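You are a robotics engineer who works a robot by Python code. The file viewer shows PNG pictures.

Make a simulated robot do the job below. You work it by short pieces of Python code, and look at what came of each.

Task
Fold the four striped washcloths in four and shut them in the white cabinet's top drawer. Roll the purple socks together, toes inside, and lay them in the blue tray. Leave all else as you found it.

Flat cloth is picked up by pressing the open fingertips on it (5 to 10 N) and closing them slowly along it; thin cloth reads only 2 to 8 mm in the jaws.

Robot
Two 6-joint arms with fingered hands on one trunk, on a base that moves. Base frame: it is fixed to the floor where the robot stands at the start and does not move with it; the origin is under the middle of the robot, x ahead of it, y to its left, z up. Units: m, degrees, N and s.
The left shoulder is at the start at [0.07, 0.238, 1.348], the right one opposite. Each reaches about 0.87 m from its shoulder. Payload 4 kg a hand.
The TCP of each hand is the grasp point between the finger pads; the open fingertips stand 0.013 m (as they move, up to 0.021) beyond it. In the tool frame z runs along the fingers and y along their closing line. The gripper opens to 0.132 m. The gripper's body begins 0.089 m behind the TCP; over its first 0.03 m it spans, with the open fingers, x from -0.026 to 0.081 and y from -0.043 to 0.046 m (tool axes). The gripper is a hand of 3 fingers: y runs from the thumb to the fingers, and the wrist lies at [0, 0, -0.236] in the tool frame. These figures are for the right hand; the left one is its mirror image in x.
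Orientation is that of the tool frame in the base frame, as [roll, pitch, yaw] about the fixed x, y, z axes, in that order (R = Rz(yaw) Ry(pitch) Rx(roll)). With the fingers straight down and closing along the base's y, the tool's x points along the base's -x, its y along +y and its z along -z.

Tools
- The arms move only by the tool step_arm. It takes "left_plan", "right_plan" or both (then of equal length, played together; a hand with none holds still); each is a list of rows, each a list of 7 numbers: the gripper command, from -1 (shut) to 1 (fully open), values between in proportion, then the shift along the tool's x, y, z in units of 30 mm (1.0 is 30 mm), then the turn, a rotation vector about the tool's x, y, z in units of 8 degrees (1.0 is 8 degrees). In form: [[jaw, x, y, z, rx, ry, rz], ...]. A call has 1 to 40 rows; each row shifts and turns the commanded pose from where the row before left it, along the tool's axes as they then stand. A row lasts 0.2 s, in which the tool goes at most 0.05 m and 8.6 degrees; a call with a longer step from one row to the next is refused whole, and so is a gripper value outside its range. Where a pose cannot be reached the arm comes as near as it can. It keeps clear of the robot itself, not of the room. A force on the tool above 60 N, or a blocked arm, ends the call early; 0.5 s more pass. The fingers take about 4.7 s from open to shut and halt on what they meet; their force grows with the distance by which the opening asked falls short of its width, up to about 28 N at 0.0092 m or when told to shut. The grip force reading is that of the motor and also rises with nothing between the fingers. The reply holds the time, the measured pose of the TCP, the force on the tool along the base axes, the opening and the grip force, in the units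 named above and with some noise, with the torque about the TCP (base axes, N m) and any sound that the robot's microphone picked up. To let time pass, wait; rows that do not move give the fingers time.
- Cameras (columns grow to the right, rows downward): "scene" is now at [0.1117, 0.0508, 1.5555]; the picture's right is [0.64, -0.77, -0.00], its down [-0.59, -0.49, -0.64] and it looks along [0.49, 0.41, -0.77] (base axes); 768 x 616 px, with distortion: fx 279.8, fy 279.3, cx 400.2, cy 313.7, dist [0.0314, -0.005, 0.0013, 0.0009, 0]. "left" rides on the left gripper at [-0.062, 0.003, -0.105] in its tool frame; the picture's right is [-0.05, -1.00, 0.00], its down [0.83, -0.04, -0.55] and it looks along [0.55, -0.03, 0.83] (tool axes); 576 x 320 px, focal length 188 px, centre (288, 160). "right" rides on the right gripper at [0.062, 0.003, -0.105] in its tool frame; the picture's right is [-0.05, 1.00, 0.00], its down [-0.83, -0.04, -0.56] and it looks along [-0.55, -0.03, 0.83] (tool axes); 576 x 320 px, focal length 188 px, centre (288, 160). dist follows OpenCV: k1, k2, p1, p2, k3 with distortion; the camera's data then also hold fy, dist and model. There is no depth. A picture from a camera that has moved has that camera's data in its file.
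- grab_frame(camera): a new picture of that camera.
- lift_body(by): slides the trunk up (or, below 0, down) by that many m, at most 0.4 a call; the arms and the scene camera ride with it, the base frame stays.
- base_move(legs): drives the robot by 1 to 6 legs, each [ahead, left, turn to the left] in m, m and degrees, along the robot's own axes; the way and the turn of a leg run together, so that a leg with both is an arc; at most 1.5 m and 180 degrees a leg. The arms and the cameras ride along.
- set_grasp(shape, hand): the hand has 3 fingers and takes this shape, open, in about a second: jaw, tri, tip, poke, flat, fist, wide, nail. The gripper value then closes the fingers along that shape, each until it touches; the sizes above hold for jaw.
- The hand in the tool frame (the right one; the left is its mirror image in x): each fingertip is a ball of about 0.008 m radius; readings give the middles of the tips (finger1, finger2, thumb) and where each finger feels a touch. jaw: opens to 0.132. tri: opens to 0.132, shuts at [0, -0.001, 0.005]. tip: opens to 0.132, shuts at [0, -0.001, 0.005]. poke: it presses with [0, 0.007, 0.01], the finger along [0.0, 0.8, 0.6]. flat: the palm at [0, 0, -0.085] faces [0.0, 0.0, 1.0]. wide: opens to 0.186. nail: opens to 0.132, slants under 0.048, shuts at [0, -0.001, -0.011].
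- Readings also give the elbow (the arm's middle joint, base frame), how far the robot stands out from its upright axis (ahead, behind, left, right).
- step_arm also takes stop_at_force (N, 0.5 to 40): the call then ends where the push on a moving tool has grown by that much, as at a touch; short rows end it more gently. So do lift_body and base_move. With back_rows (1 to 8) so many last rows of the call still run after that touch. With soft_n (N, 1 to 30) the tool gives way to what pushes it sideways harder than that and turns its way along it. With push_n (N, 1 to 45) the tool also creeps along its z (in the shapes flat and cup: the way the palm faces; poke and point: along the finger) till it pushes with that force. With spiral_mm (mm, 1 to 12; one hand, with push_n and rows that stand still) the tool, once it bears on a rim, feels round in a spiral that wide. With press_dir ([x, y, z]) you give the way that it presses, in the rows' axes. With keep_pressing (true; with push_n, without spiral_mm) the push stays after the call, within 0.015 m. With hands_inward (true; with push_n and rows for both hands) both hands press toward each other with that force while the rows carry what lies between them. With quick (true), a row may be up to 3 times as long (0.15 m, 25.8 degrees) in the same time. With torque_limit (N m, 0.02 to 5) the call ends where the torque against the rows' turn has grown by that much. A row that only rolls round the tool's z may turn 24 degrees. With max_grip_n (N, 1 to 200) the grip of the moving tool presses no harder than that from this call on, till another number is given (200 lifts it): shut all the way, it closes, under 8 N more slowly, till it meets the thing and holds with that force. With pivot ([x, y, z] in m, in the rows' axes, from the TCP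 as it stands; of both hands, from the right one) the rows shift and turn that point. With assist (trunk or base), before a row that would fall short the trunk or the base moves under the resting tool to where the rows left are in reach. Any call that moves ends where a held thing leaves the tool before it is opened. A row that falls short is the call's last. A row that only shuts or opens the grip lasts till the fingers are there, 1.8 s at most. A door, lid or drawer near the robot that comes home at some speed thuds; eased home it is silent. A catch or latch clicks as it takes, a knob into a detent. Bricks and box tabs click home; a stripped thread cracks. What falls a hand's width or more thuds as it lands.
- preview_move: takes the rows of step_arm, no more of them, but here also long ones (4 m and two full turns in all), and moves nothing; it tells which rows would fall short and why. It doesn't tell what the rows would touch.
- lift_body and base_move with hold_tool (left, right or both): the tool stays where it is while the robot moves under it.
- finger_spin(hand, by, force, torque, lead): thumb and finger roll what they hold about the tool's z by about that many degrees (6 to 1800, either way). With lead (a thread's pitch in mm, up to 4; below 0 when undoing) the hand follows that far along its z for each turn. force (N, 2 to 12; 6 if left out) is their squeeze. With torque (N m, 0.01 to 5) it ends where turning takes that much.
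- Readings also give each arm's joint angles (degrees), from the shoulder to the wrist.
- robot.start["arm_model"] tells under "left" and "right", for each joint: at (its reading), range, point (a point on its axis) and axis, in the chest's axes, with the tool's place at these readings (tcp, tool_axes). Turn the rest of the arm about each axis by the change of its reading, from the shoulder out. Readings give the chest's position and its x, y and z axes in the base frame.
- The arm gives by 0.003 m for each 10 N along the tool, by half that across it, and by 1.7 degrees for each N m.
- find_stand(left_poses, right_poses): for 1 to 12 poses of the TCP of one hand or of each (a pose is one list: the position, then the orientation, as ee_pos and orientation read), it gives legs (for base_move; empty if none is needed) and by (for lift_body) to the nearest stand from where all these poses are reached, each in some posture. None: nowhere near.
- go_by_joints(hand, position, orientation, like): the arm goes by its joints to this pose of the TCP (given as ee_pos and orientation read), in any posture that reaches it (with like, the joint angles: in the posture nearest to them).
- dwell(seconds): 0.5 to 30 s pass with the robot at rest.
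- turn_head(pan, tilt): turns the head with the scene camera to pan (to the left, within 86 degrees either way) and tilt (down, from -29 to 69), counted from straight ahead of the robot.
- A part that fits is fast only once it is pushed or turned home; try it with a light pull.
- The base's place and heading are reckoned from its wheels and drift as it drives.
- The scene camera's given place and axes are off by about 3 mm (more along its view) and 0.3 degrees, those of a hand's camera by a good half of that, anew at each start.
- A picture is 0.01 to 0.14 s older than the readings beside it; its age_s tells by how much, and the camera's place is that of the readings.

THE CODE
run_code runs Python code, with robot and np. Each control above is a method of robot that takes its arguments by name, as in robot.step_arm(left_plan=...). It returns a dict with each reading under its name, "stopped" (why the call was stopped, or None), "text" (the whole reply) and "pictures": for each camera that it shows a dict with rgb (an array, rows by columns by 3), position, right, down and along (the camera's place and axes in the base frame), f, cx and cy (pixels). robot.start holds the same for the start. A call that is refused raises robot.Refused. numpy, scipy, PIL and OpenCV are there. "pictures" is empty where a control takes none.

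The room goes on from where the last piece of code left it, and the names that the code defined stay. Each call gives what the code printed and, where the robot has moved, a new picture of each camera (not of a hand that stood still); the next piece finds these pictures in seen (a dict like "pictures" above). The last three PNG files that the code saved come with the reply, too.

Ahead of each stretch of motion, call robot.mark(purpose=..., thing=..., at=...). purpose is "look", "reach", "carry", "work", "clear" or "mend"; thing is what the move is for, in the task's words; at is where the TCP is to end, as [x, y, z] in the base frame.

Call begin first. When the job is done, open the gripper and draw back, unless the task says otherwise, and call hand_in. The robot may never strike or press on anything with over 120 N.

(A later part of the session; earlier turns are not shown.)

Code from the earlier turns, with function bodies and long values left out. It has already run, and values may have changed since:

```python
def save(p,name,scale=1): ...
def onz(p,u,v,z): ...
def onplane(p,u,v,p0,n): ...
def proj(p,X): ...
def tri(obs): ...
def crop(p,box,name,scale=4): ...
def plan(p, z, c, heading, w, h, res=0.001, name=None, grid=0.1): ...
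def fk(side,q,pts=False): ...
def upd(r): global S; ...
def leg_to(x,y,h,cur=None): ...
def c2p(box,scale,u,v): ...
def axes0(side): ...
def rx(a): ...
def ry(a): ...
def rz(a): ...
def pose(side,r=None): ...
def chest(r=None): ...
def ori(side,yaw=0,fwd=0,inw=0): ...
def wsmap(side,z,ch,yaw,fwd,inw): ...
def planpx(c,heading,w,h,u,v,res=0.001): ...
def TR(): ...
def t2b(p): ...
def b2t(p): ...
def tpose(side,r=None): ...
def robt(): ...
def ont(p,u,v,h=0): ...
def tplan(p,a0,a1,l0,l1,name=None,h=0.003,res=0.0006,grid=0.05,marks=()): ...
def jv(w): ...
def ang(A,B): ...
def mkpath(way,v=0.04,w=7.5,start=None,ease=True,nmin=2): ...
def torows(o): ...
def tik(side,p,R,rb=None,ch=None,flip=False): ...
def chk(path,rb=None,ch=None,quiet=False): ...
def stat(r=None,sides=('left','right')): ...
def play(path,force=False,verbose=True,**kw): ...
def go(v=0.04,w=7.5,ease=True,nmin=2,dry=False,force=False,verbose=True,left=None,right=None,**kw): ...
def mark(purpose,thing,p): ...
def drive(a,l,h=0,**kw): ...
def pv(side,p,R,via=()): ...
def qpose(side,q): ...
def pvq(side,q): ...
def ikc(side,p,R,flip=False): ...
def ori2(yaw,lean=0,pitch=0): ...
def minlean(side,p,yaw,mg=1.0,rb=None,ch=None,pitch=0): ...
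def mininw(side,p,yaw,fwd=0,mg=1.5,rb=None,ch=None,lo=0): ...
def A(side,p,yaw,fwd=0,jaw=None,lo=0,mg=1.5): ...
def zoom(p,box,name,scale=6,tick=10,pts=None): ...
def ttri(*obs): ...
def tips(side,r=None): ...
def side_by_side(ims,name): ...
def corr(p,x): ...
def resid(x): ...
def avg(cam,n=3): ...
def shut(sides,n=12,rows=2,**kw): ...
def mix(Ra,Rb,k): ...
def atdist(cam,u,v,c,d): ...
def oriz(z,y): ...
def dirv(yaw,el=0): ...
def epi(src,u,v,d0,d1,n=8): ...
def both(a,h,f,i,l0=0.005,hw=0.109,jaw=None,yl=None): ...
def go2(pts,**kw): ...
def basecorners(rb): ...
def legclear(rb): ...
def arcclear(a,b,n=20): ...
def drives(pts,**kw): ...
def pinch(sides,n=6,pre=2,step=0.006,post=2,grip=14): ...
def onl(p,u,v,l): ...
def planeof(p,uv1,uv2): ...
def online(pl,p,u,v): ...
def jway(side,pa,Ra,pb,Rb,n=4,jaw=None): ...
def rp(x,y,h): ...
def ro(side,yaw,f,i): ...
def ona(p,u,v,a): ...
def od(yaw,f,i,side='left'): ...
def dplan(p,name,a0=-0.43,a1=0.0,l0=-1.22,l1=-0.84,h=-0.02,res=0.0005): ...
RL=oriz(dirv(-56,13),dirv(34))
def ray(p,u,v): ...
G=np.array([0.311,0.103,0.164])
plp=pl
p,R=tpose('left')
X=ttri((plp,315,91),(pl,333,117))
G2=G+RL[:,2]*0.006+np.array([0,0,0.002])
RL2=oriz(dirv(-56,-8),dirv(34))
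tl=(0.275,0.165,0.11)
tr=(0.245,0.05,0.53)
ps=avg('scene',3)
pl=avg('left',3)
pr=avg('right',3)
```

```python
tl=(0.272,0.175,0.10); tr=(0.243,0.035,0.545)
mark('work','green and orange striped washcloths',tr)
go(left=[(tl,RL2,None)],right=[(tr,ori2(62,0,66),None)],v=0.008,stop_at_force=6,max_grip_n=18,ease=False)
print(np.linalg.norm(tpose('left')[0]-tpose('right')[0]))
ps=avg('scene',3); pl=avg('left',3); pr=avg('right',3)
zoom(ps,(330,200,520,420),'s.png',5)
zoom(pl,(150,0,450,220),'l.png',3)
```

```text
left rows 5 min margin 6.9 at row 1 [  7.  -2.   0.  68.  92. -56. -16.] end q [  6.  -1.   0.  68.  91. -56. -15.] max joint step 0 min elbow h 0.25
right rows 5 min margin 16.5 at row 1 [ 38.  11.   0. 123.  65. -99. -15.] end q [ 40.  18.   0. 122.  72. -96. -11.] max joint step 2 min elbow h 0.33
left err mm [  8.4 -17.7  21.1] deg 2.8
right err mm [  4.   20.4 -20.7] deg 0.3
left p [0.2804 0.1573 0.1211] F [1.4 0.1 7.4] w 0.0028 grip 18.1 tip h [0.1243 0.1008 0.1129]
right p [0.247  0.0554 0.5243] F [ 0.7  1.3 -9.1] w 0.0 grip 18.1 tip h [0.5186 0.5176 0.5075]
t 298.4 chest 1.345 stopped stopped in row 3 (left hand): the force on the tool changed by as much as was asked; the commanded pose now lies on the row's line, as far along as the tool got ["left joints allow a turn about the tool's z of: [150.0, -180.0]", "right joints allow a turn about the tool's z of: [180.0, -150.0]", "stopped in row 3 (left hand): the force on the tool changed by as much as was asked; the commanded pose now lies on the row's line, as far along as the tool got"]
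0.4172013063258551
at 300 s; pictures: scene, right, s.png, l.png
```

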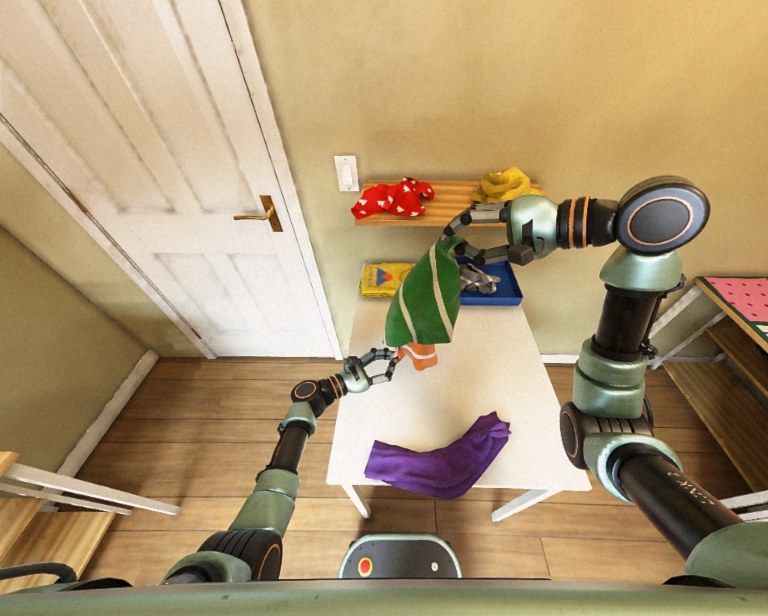

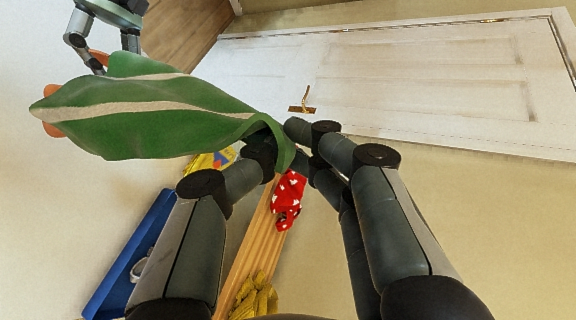

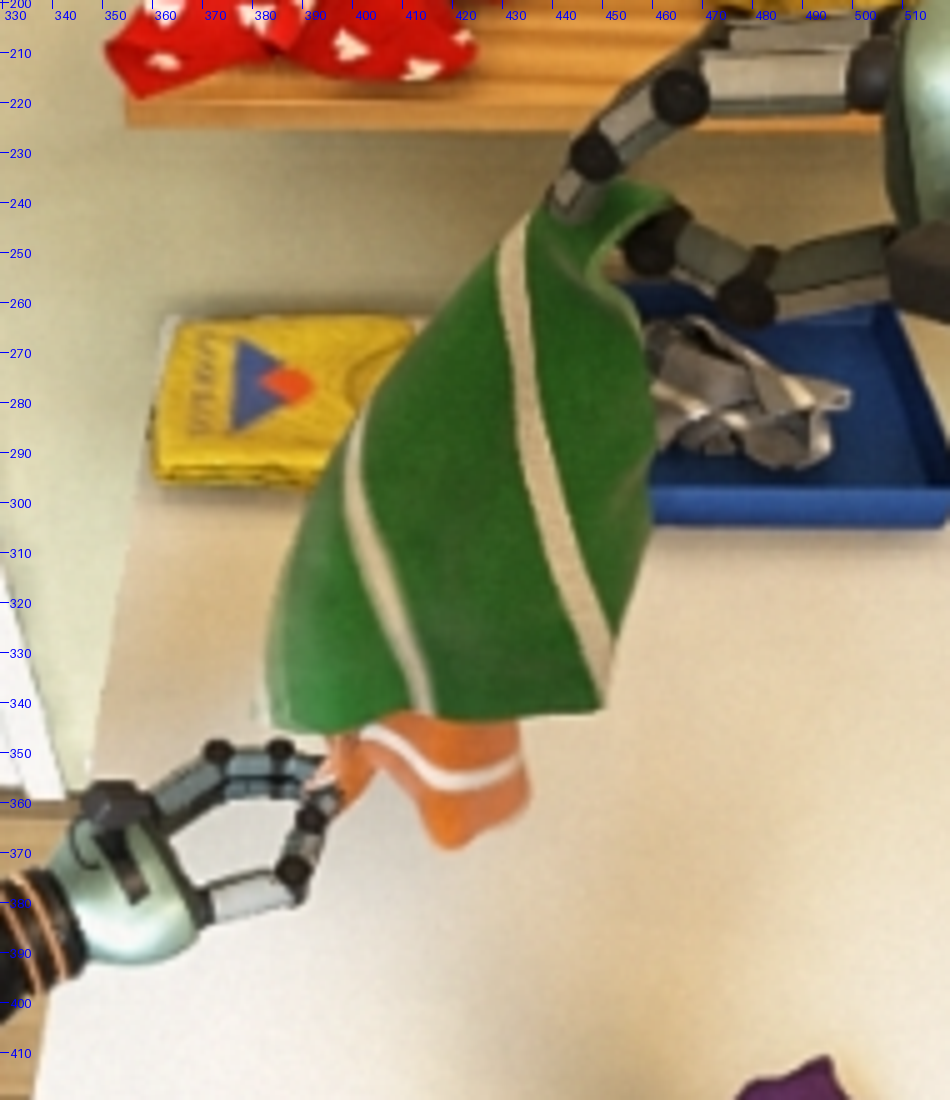

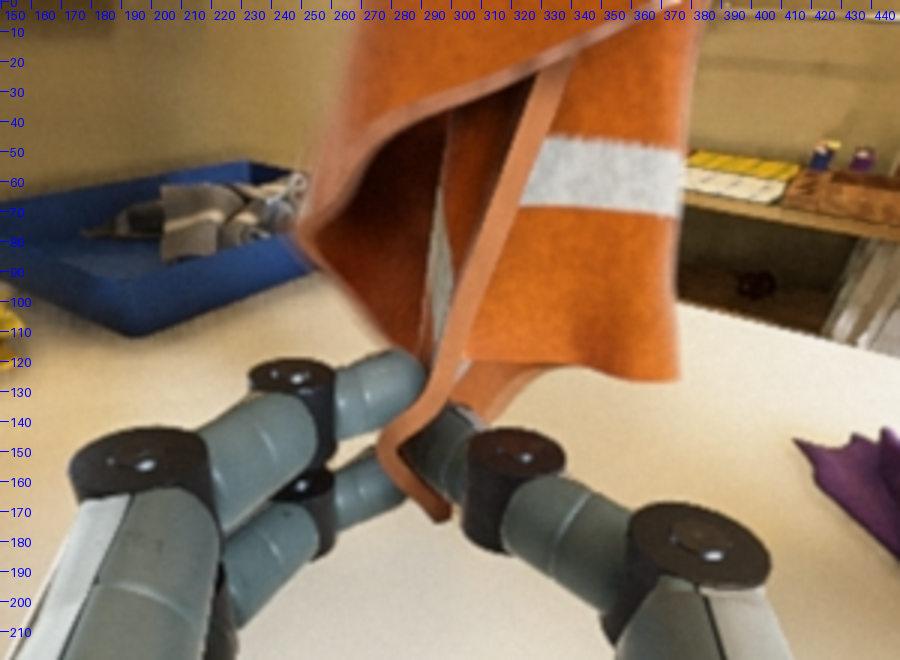

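```python
def pullstep(d,grip=24,lim=22):
    pl_,Rl_=tpose('left'); pr_,Rr_=tpose('right')
    u=(pr_-pl_)/np.linalg.norm(pr_-pl_)
    dl=(-u*d*0.3)@Rl_/0.03; dr=(u*d*0.7)@Rr_/0.03
    n=max(1,int(np.ceil(d/0.006)))
    r=upd(robot.step_arm(left_plan=[[-1,*(dl/n),0,0,0]]*n+[[-1,0,0,0,0,0,0]]*2,right_plan=[[-1,*(dr/n),0,0,0]]*n+[[-1,0,0,0,0,0,0]]*2,max_grip_n=grip,stop_at_force=lim))
    F=np.array(r['right_contact_force']); Fl=np.array(r['left_contact_force'])
    sep=np.linalg.norm(tpose('left')[0]-tpose('right')[0])
    print('sep %.4f'%sep,'FR',F,'FL',Fl,'w',r['left_width'],r['right_width'],'grip',r['left_finger_force'],r['right_finger_force'],r['stopped'])
    return np.linalg.norm(F),r
mark('work','green and orange striped washcloths',tpose('right')[0]+np.array([0,-0.005,0.02]))
for k in range(3):
    f,r=pullstep(0.006)
    if f>20 or f<4 or r['stopped']: break
ps=avg('scene',3); pl=avg('left',3); pr=avg('right',3)
zoom(ps,(330,200,520,420),'s.png',5)
zoom(pl,(150,0,450,220),'l.png',3)
```

```text
sep 0.4219 FR [ -2.2   0.8 -12.1] FL [ 0.3  1.  10.6] w 0.0017 0.0 grip 23.9 23.9 None
sep 0.4259 FR [ -3.1   0.9 -15. ] FL [ 0.9  1.1 13.3] w 0.0017 0.0 grip 23.7 23.8 None
sep 0.4294 FR [ -3.6   1.2 -17.8] FL [ 1.3  0.9 15.7] w 0.0017 0.0 grip 23.9 23.8 None
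at 303 s; pictures: scene, right, s.png, l.png
```

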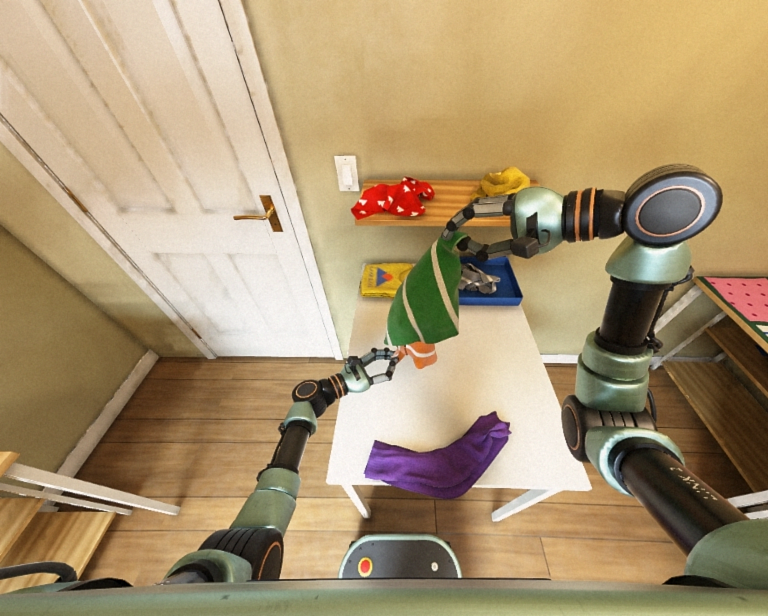

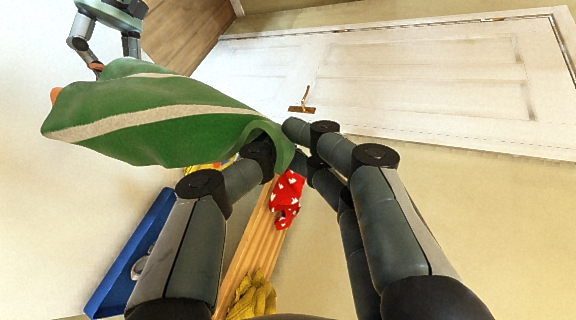

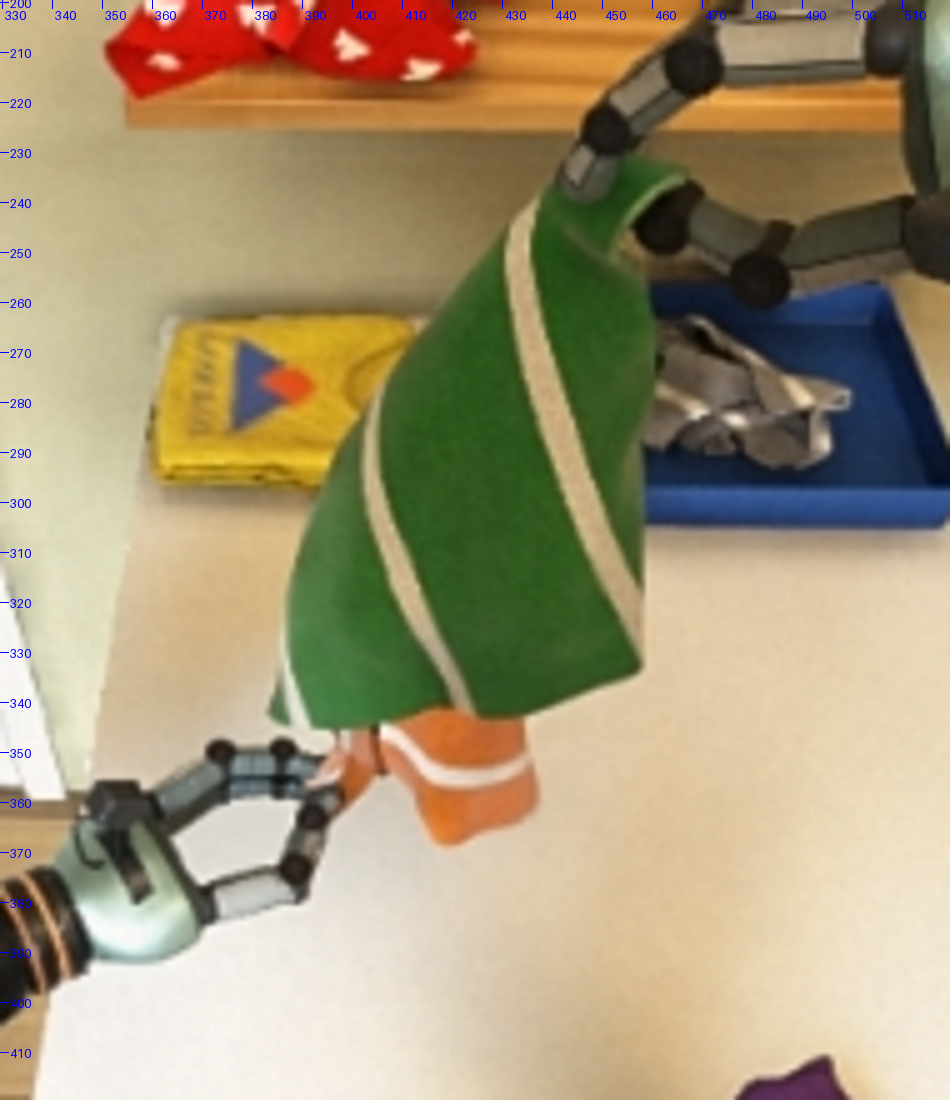

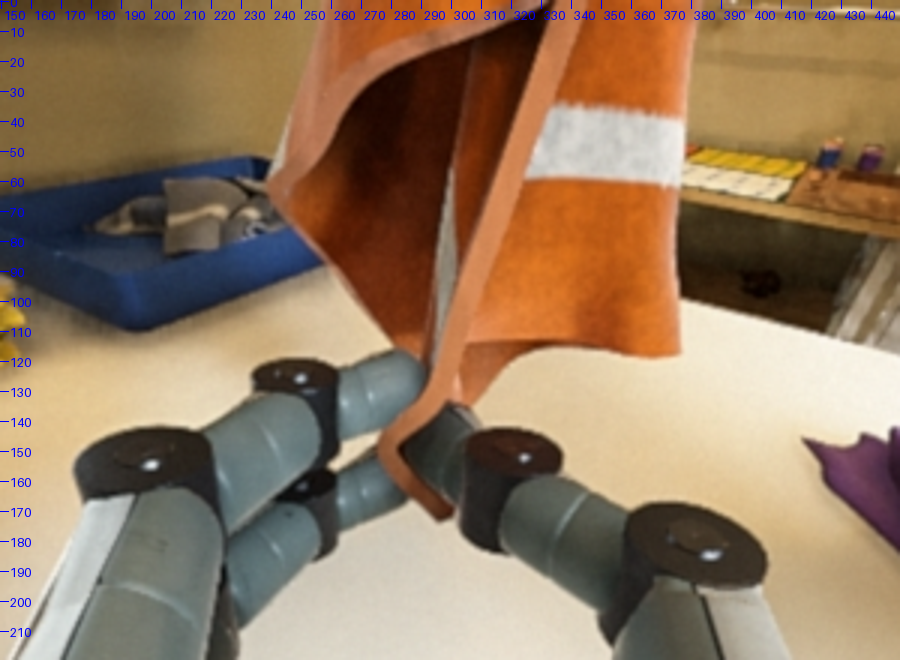

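```python
mark('work','green and orange striped washcloths',tpose('right')[0]+np.array([0,-0.005,0.02]))
fprev=18
for k in range(4):
    f,r=pullstep(0.006,grip=27)
    if f>27 or f<4 or r['stopped']: break
ps=avg('scene',3); pl=avg('left',3); pr=avg('right',3)
zoom(ps,(330,200,520,420),'s.png',5)
zoom(pl,(150,0,450,220),'l.png',3)
```

```text
sep 0.4326 FR [ -4.1   1.3 -20.3] FL [ 1.6  1.  18.5] w 0.0011 0.0 grip 26.6 27.2 None
sep 0.4365 FR [ -5.1   1.6 -23.6] FL [ 3.1  0.8 21.7] w 0.0011 0.0 grip 27.4 27.0 None
sep 0.4395 FR [ -5.7   1.8 -26.6] FL [ 3.9  0.8 24.8] w 0.0011 0.0 grip 27.0 26.9 None
at 307 s; pictures: scene, right, s.png, l.png
```

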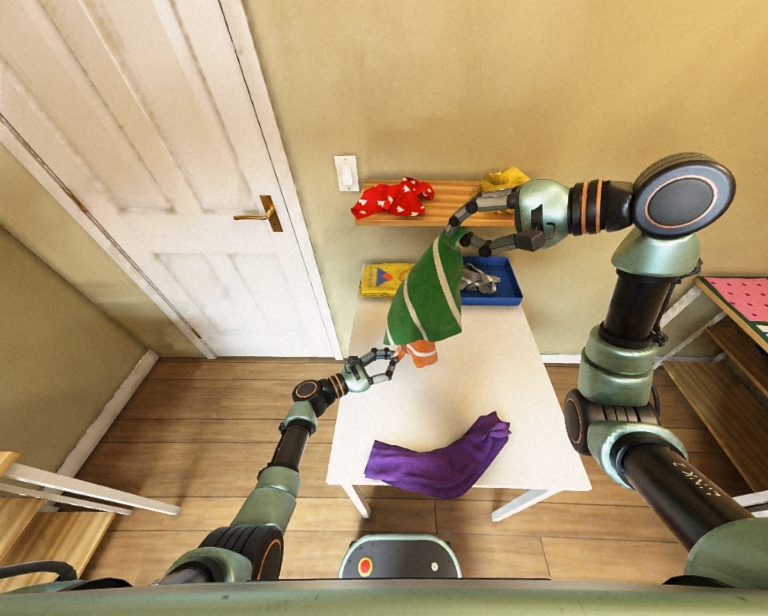

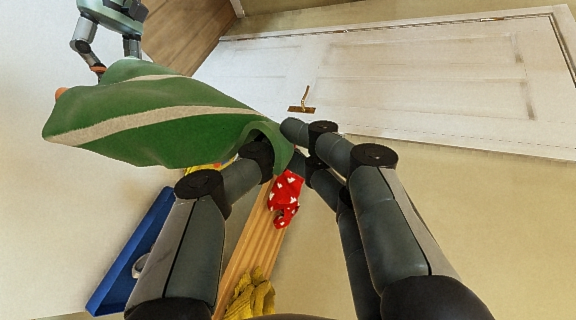

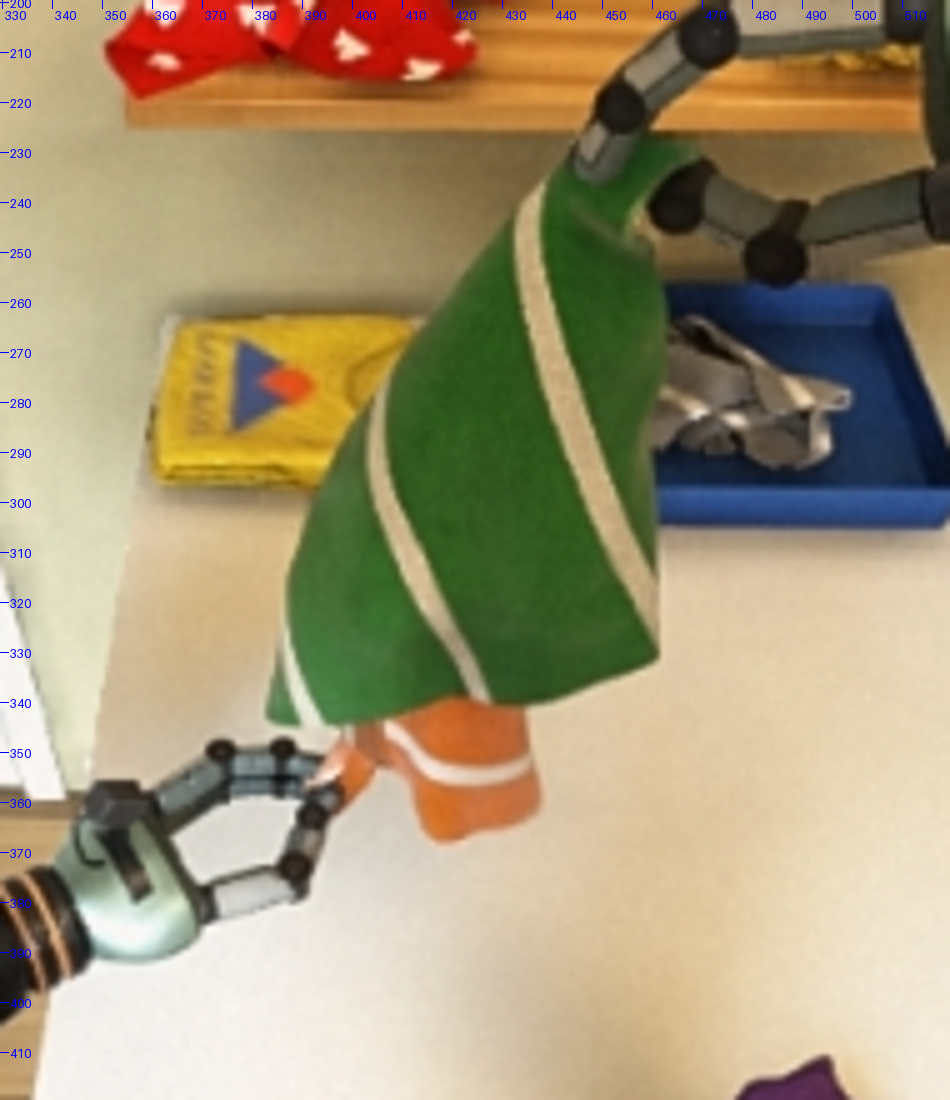

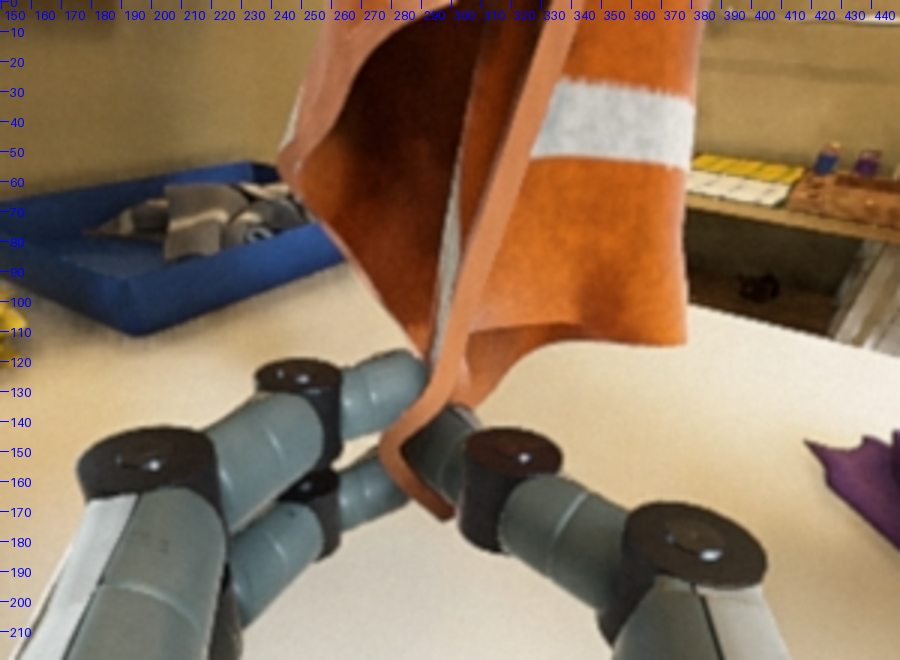

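```python
pl_,Rl_=tpose('left'); pr_,Rr_=tpose('right')
print(pl_,pr_)
def linepts(c,ang,sep,az=0):
    u=np.array([np.sin(np.radians(az))*np.cos(np.radians(ang)),-np.cos(np.radians(az))*np.cos(np.radians(ang)),np.sin(np.radians(ang))])
    return np.array(c)-u*sep/2, np.array(c)+u*sep/2
for c in [(0.2,0.13,0.40),(0.17,0.13,0.42),(0.22,0.13,0.38)]:
    L,R_=linepts(c,0,0.395)
    for yaw,el in [(-70,5),(-75,0),(-60,5)]:
        print(c,yaw,el,tik('left',L,oriz(dirv(yaw,el),dirv(yaw+90)))[:2])
    print(tik('right',R_,ori2(62,0,66))[:2],tik('right',R_,ori2(70,0,72))[:2])
```

```text
[0.2841 0.1564 0.1181] [0.2449 0.0512 0.543 ]
(0.2, 0.13, 0.4) -70 5 (array([ -0.9325,  43.6954,   0.    , 107.6066, 133.5277, -58.3466,  10.6984]), np.float64(30.472261476916913))
(0.2, 0.13, 0.4) -75 0 (array([  4.3788,  43.0029,   0.    , 105.1964, 127.9079, -66.2522,  16.8171]), np.float64(36.092144043323984))
(0.2, 0.13, 0.4) -60 5 (array([ -9.6101,  49.341 ,   0.    , 116.0224, 137.9294, -41.1989,   5.7942]), np.float64(26.070601603967845))
(array([ -3.6285,  71.2738,   0.    , 124.8781, 112.4431, -41.6634, -44.2288]), np.float64(19.121939677603606)) (array([  0.9031,  60.4251,   0.    , 117.1036, 119.1103, -54.5384, -57.3303]), np.float64(26.896435936057784))
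(0.17, 0.13, 0.42) -70 5 (array([ -8.5078,  55.3403,   0.    , 115.1195, 146.3902, -50.2053,   3.6724]), np.float64(17.609776569369387))
(0.17, 0.13, 0.42) -75 0 (array([ -2.5599,  53.8053,   0.    , 112.7533, 138.3536, -58.1165,  12.7211]), np.float64(25.64643277413336))
(0.17, 0.13, 0.42) -60 5 (array([-19.715 ,  66.8917,   0.    , 123.1625, 167.3271, -32.1185, -16.9158]), np.float64(-3.3271047529100883))
(None, -50) (None, -50)
(0.22, 0.13, 0.38) -70 5 (array([  3.0409,  37.5333,   0.    , 101.4966, 128.0392, -63.4285,  11.054 ]), np.float64(35.960784396783794))
(0.22, 0.13, 0.38) -75 0 (array([  8.0111,  37.2188,   0.    ,  99.112 , 123.0007, -71.0205,  16.1157]), np.float64(40.99932885742615))
(0.22, 0.13, 0.38) -60 5 (array([ -5.0407,  41.3061,   0.    , 110.2088, 129.3851, -47.4287,   9.1827]), np.float64(33.79115698738276))
(array([  2.2945,  56.0883,   0.    , 120.0786, 101.0225, -54.367 , -42.0901]), np.float64(23.921397636074317)) (array([  5.3327,  50.3244,   0.    , 111.9629, 110.9283, -62.442 , -56.3744]), np.float64(32.03708692483232))
at 307 s; pictures: none, as the robot has not moved
```

```python
c0=(pl_+pr_)/2; c1=np.array([0.225,0.13,0.36])
RLe=oriz(dirv(-72,2),dirv(18)); RRe=ori2(62,0,66)
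Lp=[];Rp=[]
for k,sep in [(0.0,0.40),(0.25,0.39),(0.5,0.39),(0.75,0.39),(1,0.395)]:
    L,R_=linepts(c0+(c1-c0)*k,76*(1-k),sep,az=-20*(1-k))
    Lp.append((L,mix(Rl_,RLe,k),None)); Rp.append((R_,RRe,None))
    print(L,R_)
go(left=Lp,right=Rp,v=0.025,dry=True)
mark('look','green and orange striped washcloths',Rp[-1][0])
go(left=Lp,right=Rp,v=0.025,max_grip_n=16)
ps=avg('scene',4); pl=avg('left',4); pr=avg('right',4)
zoom(ps,(300,240,520,400),'s.png',5)
zoom(pl,(150,0,450,220),'l.png',4)
zoom(pr,(100,0,400,220),'r.png',4)
```

```text
[0.2811 0.1493 0.1365] [0.248  0.0583 0.5246]
[0.2821 0.2129 0.1744] [0.2271 0.0078 0.5015]
[0.2714 0.2682 0.2252] [ 0.2181 -0.0344  0.4653]
[0.2509 0.3071 0.2892] [ 0.2188 -0.0602  0.4161]
[0.225  0.3275 0.36  ] [ 0.225  -0.0675  0.36  ]
left rows 16 min margin 5.7 at row 2 [  6.  -4.   0.  73.  88. -56. -11.] end q [  6.  35.   0.  98. 123. -69.  12.] max joint step 4 min elbow h 0.25
right rows 16 min margin 15.3 at row 1 [  39.   11.    0.  122.   65. -100.  -13.] end q [  2.  52.   0. 118.  98. -57. -44.] max joint step 8 min elbow h 0.33
left rows 16 min margin 5.7 at row 2 [  6.  -4.   0.  73.  88. -56. -11.] end q [  6.  35.   0.  98. 123. -69.  12.] max joint step 4 min elbow h 0.25
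right rows 16 min margin 15.3 at row 1 [  39.   11.    0.  122.   65. -100.  -13.] end q [  2.  52.   0. 118.  98. -57. -44.] max joint step 8 min elbow h 0.33
left err mm [ 0.1 -2.9 -8.6] deg 1.7
right err mm [2.8 0.2 8. ] deg 1.3
left p [0.2251 0.3246 0.3514] F [ 3.1 -1.5 -1.5] w 0.0 grip 15.9 tip h [0.3558 0.3312 0.3433]
right p [ 0.2278 -0.0673  0.368 ] F [ 0.2  4.  -0.9] w 0.0 grip 15.9 tip h [0.3624 0.3608 0.3512]
t 310.1 chest 1.345 stopped None ["left joints allow a turn about the tool's z of: [180.0, -160.0]", "right joints allow a turn about the tool's z of: [210.0, -120.0]"]
at 311 s; pictures: scene, right, left, s.png, l.png, r.png
```

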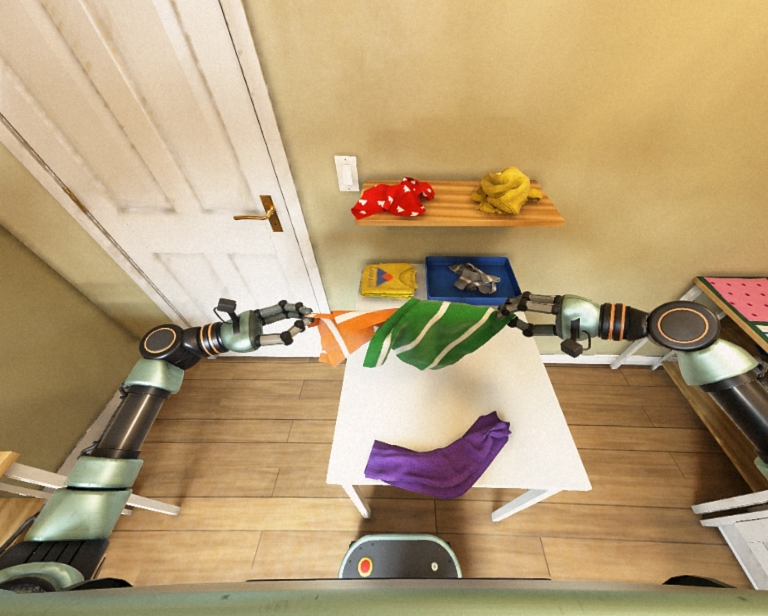

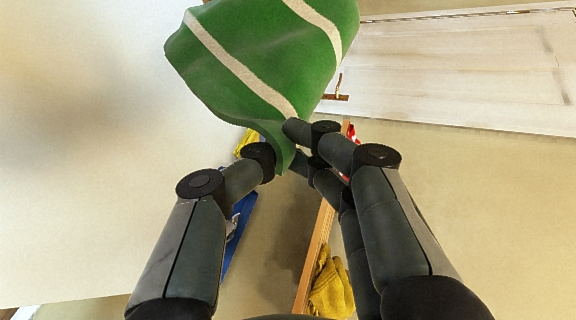

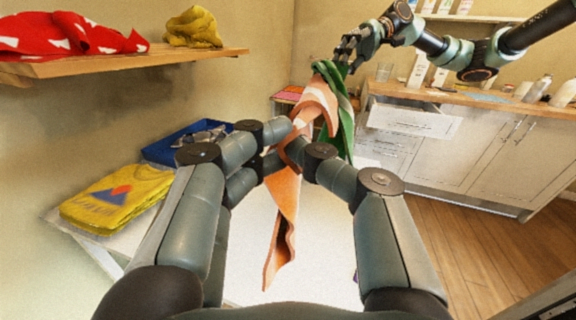

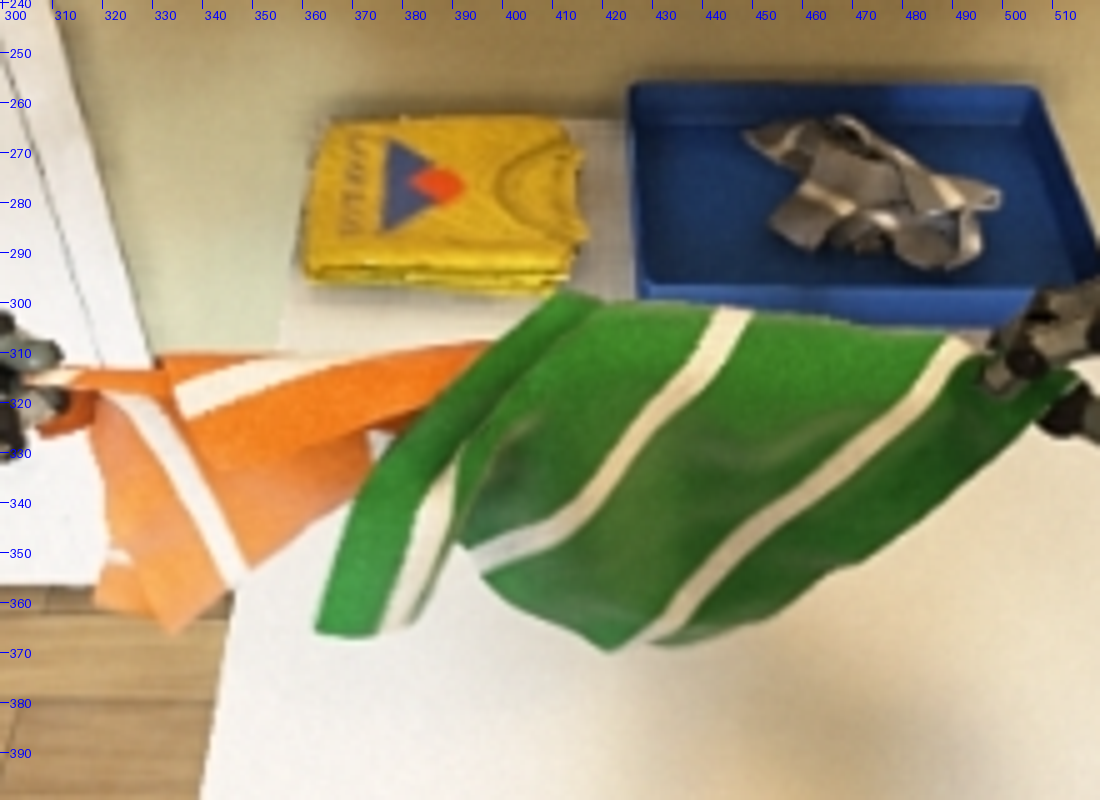

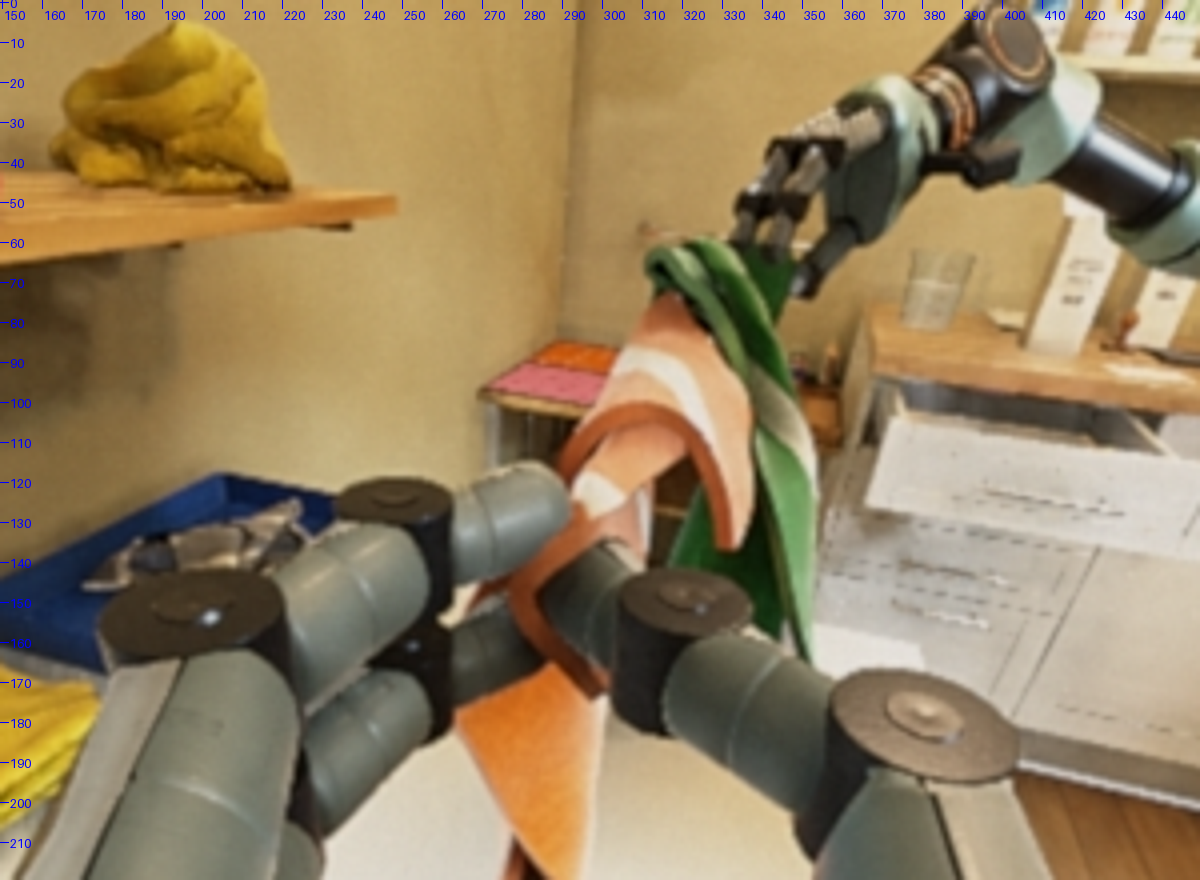

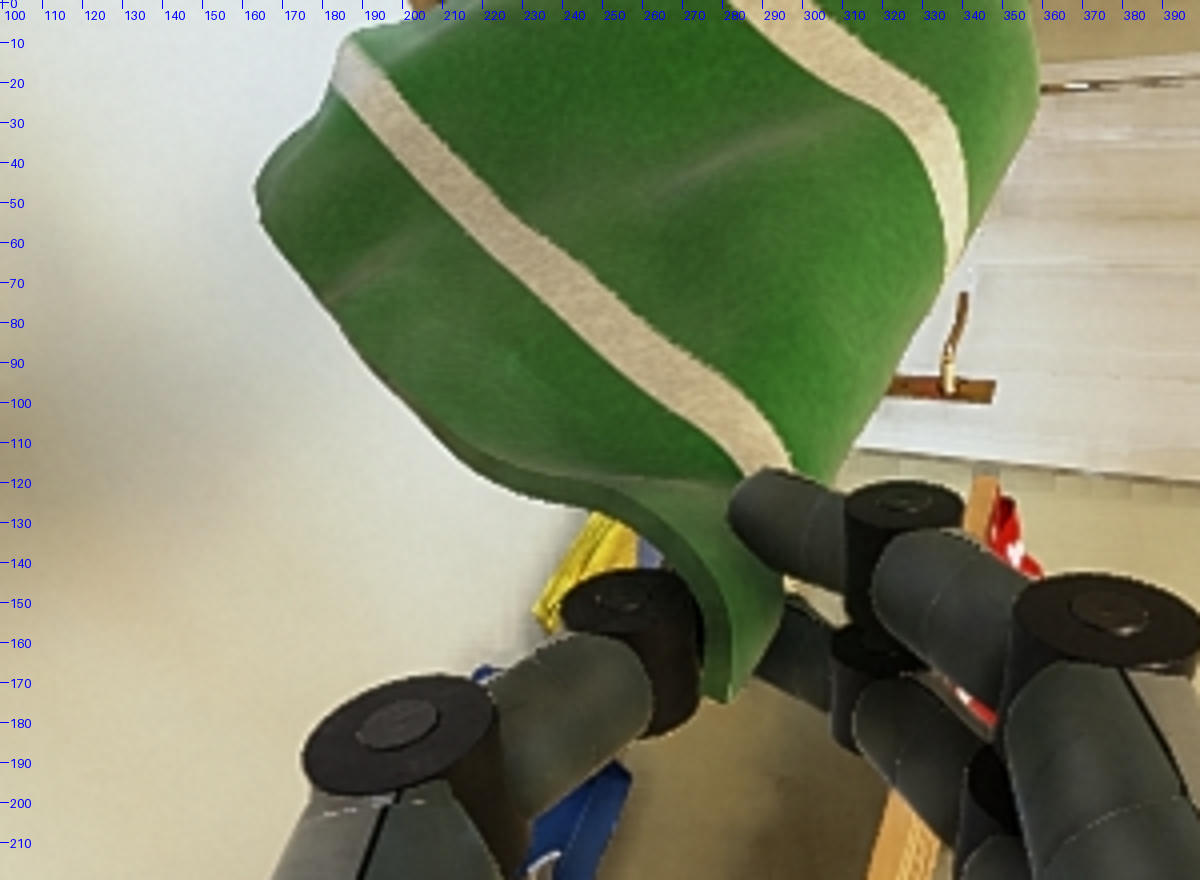

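```python
def pull(d,grip=28,lim=40,n=10,tail=2):
    pl_,Rl_=tpose('left'); pr_,Rr_=tpose('right')
    u=(pr_-pl_)/np.linalg.norm(pr_-pl_)
    dl=(-u*d*0.5)@Rl_/0.03; dr=(u*d*0.5)@Rr_/0.03
    r=upd(robot.step_arm(left_plan=[[-1,*(dl/n),0,0,0]]*n+[[-1,0,0,0,0,0,0]]*tail,right_plan=[[-1,*(dr/n),0,0,0]]*n+[[-1,0,0,0,0,0,0]]*tail,max_grip_n=grip,stop_at_force=lim))
    F=np.array(r['right_contact_force']); Fl=np.array(r['left_contact_force'])
    sep=np.linalg.norm(tpose('left')[0]-tpose('right')[0])
    print('sep %.4f'%sep,'FR',F,'FL',Fl,'w',r['left_width'],r['right_width'],'grip',r['left_finger_force'],r['right_finger_force'],r['stopped'])
    return np.linalg.norm(F),r
mark('work','green and orange striped washcloths',tpose('right')[0]+np.array([0,-0.04,0]))
f,r=pull(0.075,n=12)
print(r['text'][-400:])
ps=avg('scene',3); pl=avg('left',3); pr=avg('right',3)
zoom(ps,(280,240,540,400),'s.png',4)
zoom(pl,(200,20,400,200),'l.png',5)
zoom(pr,(100,0,400,220),'r.png',3)
```

```text
sep 0.4567 FR [-18.7  -1.8  -2.3] FL [15.9  4.5 -0.1] w 0.0 0.0 grip 28.0 28.5 None
low a turn about the tool's z of: [180.0, -160.0]
right joints allow a turn about the tool's z of: [230.0, -110.0]
trunk travel left (down, up): [-0.791, 0.149]
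robot x, y, heading: [-0.663, 0.3795, 96.3]
stands out: [0.54, 0.27, 0.52, 0.61]
chest position: [-0.6641, 0.3817, 1.3455]
chest axes: [[-0.1101, 0.9939, -0.0019], [-0.9939, -0.1101, 0.0002], [0.0, 0.0019, 1.0]]
head pan, tilt: [0.1, 48.1]
at 316 s; pictures: scene, right, left, s.png, l.png, r.png
```

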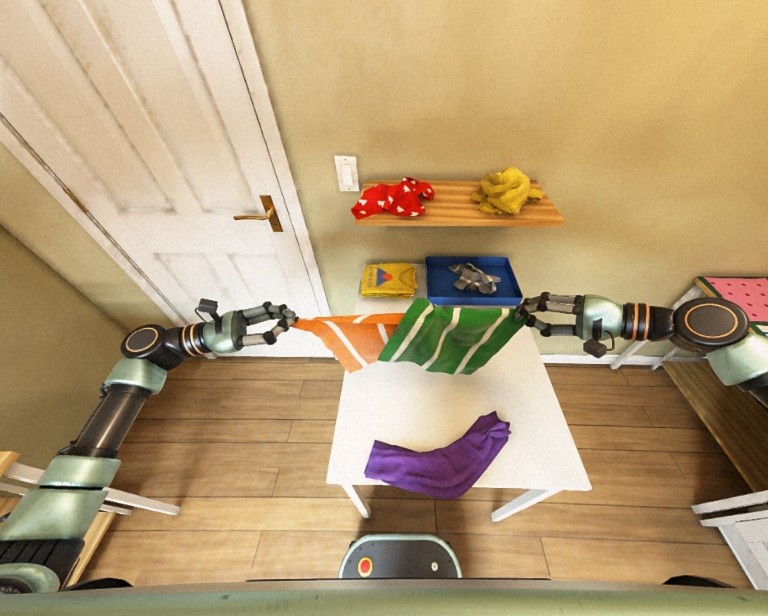

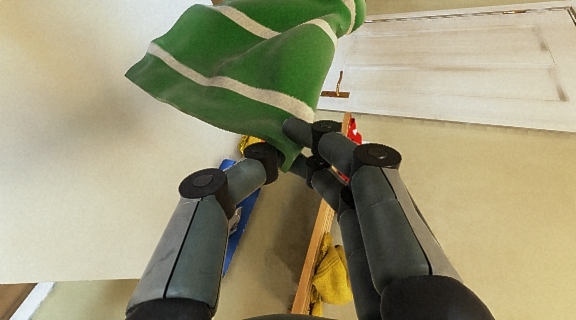

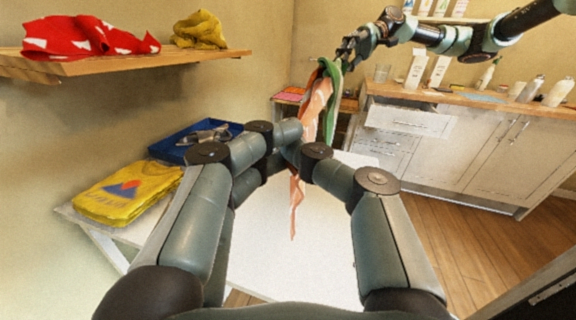

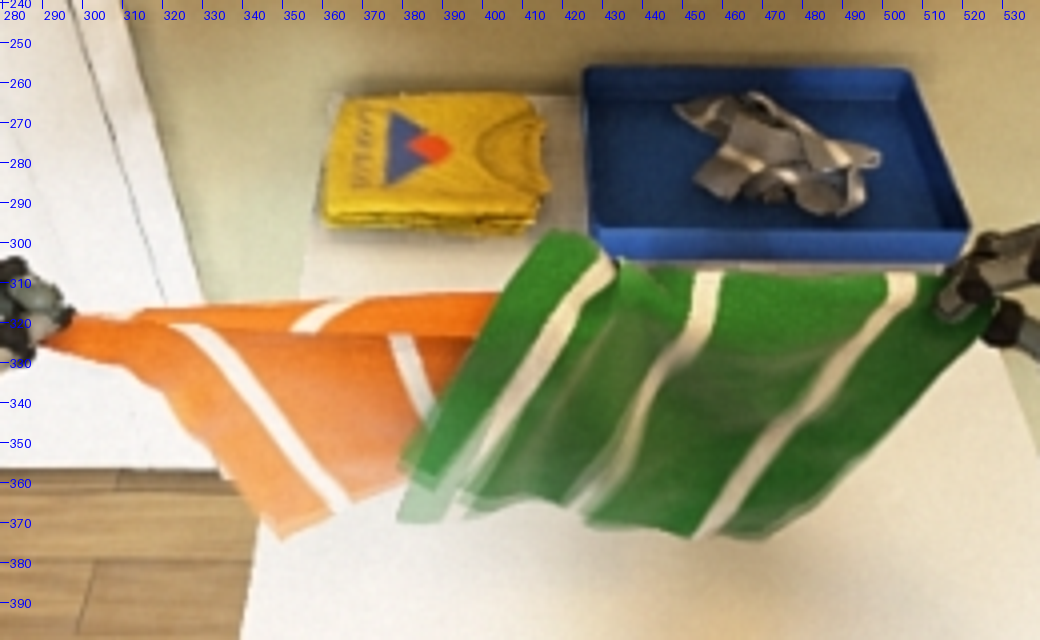

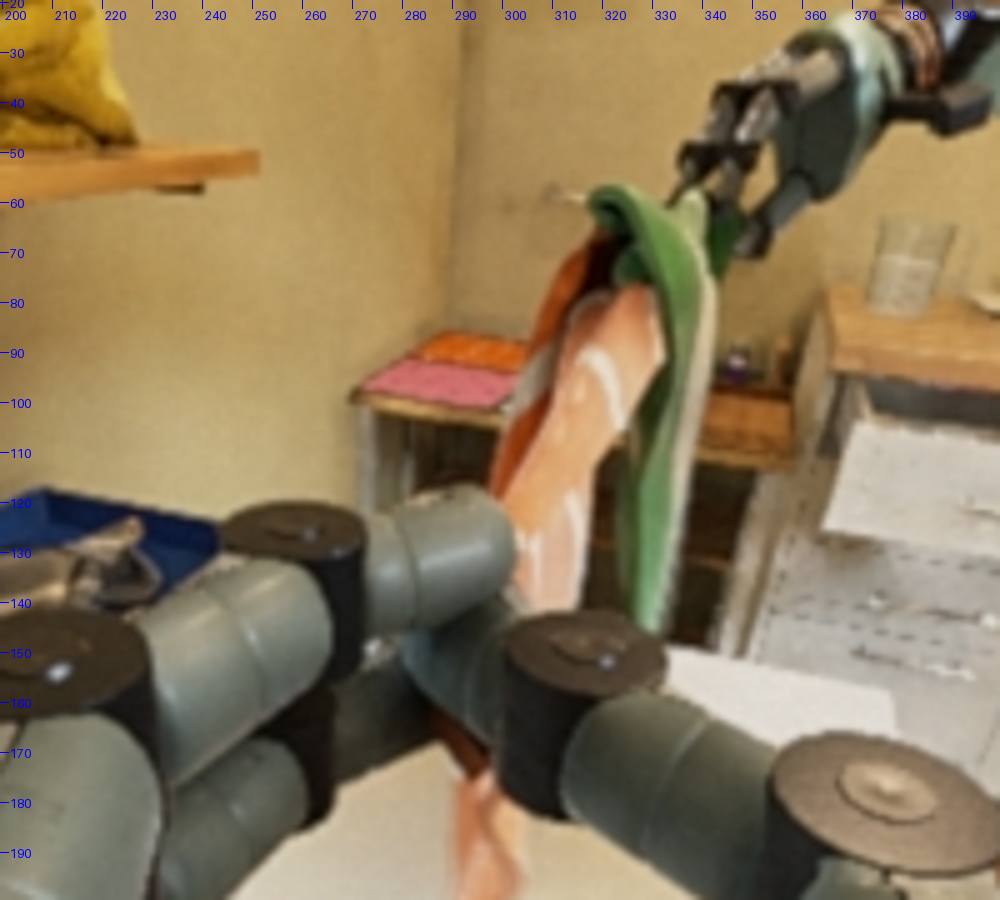

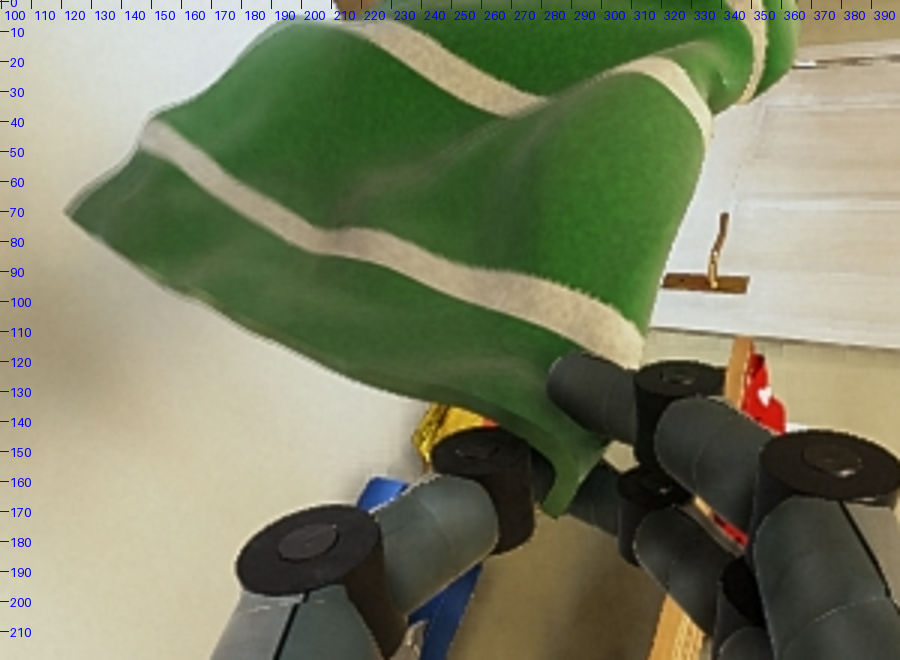

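```python
mark('work','green and orange striped washcloths',tpose('right')[0]+np.array([0,-0.02,0]))
for k in range(4):
    f,r=pull(0.012,n=2,lim=30,tail=1)
    if f<6 or f>44 or r['stopped']: break
ps=avg('scene',3); pl=avg('left',3); pr=avg('right',3)
zoom(ps,(260,240,560,420),'s.png',4)
zoom(pl,(200,20,400,200),'l.png',5)
zoom(pr,(100,0,400,220),'r.png',3)
```

```text
sep 0.4654 FR [-24.   -2.2  -2.8] FL [22.3  5.4  0.4] w 0.0 0.0 grip 27.4 27.2 None
sep 0.4723 FR [-30.9  -2.9  -2.9] FL [28.3  5.7  0.3] w 0.0 0.0 grip 27.7 28.4 None
sep 0.4791 FR [-37.6  -3.5  -3.4] FL [34.9  6.6  0.4] w 0.0 0.0 grip 28.2 28.0 None
sep 0.5193 FR [ 0.4  0.5 -1.9] FL [-3.2  2.7 -0.9] w 0.0 0.0 grip 28.2 28.4 stopped in row 3 (left hand): the held thing left the tool; the commanded pose is now the measured one
at 322 s; pictures: scene, right, left, s.png, l.png, r.png
```

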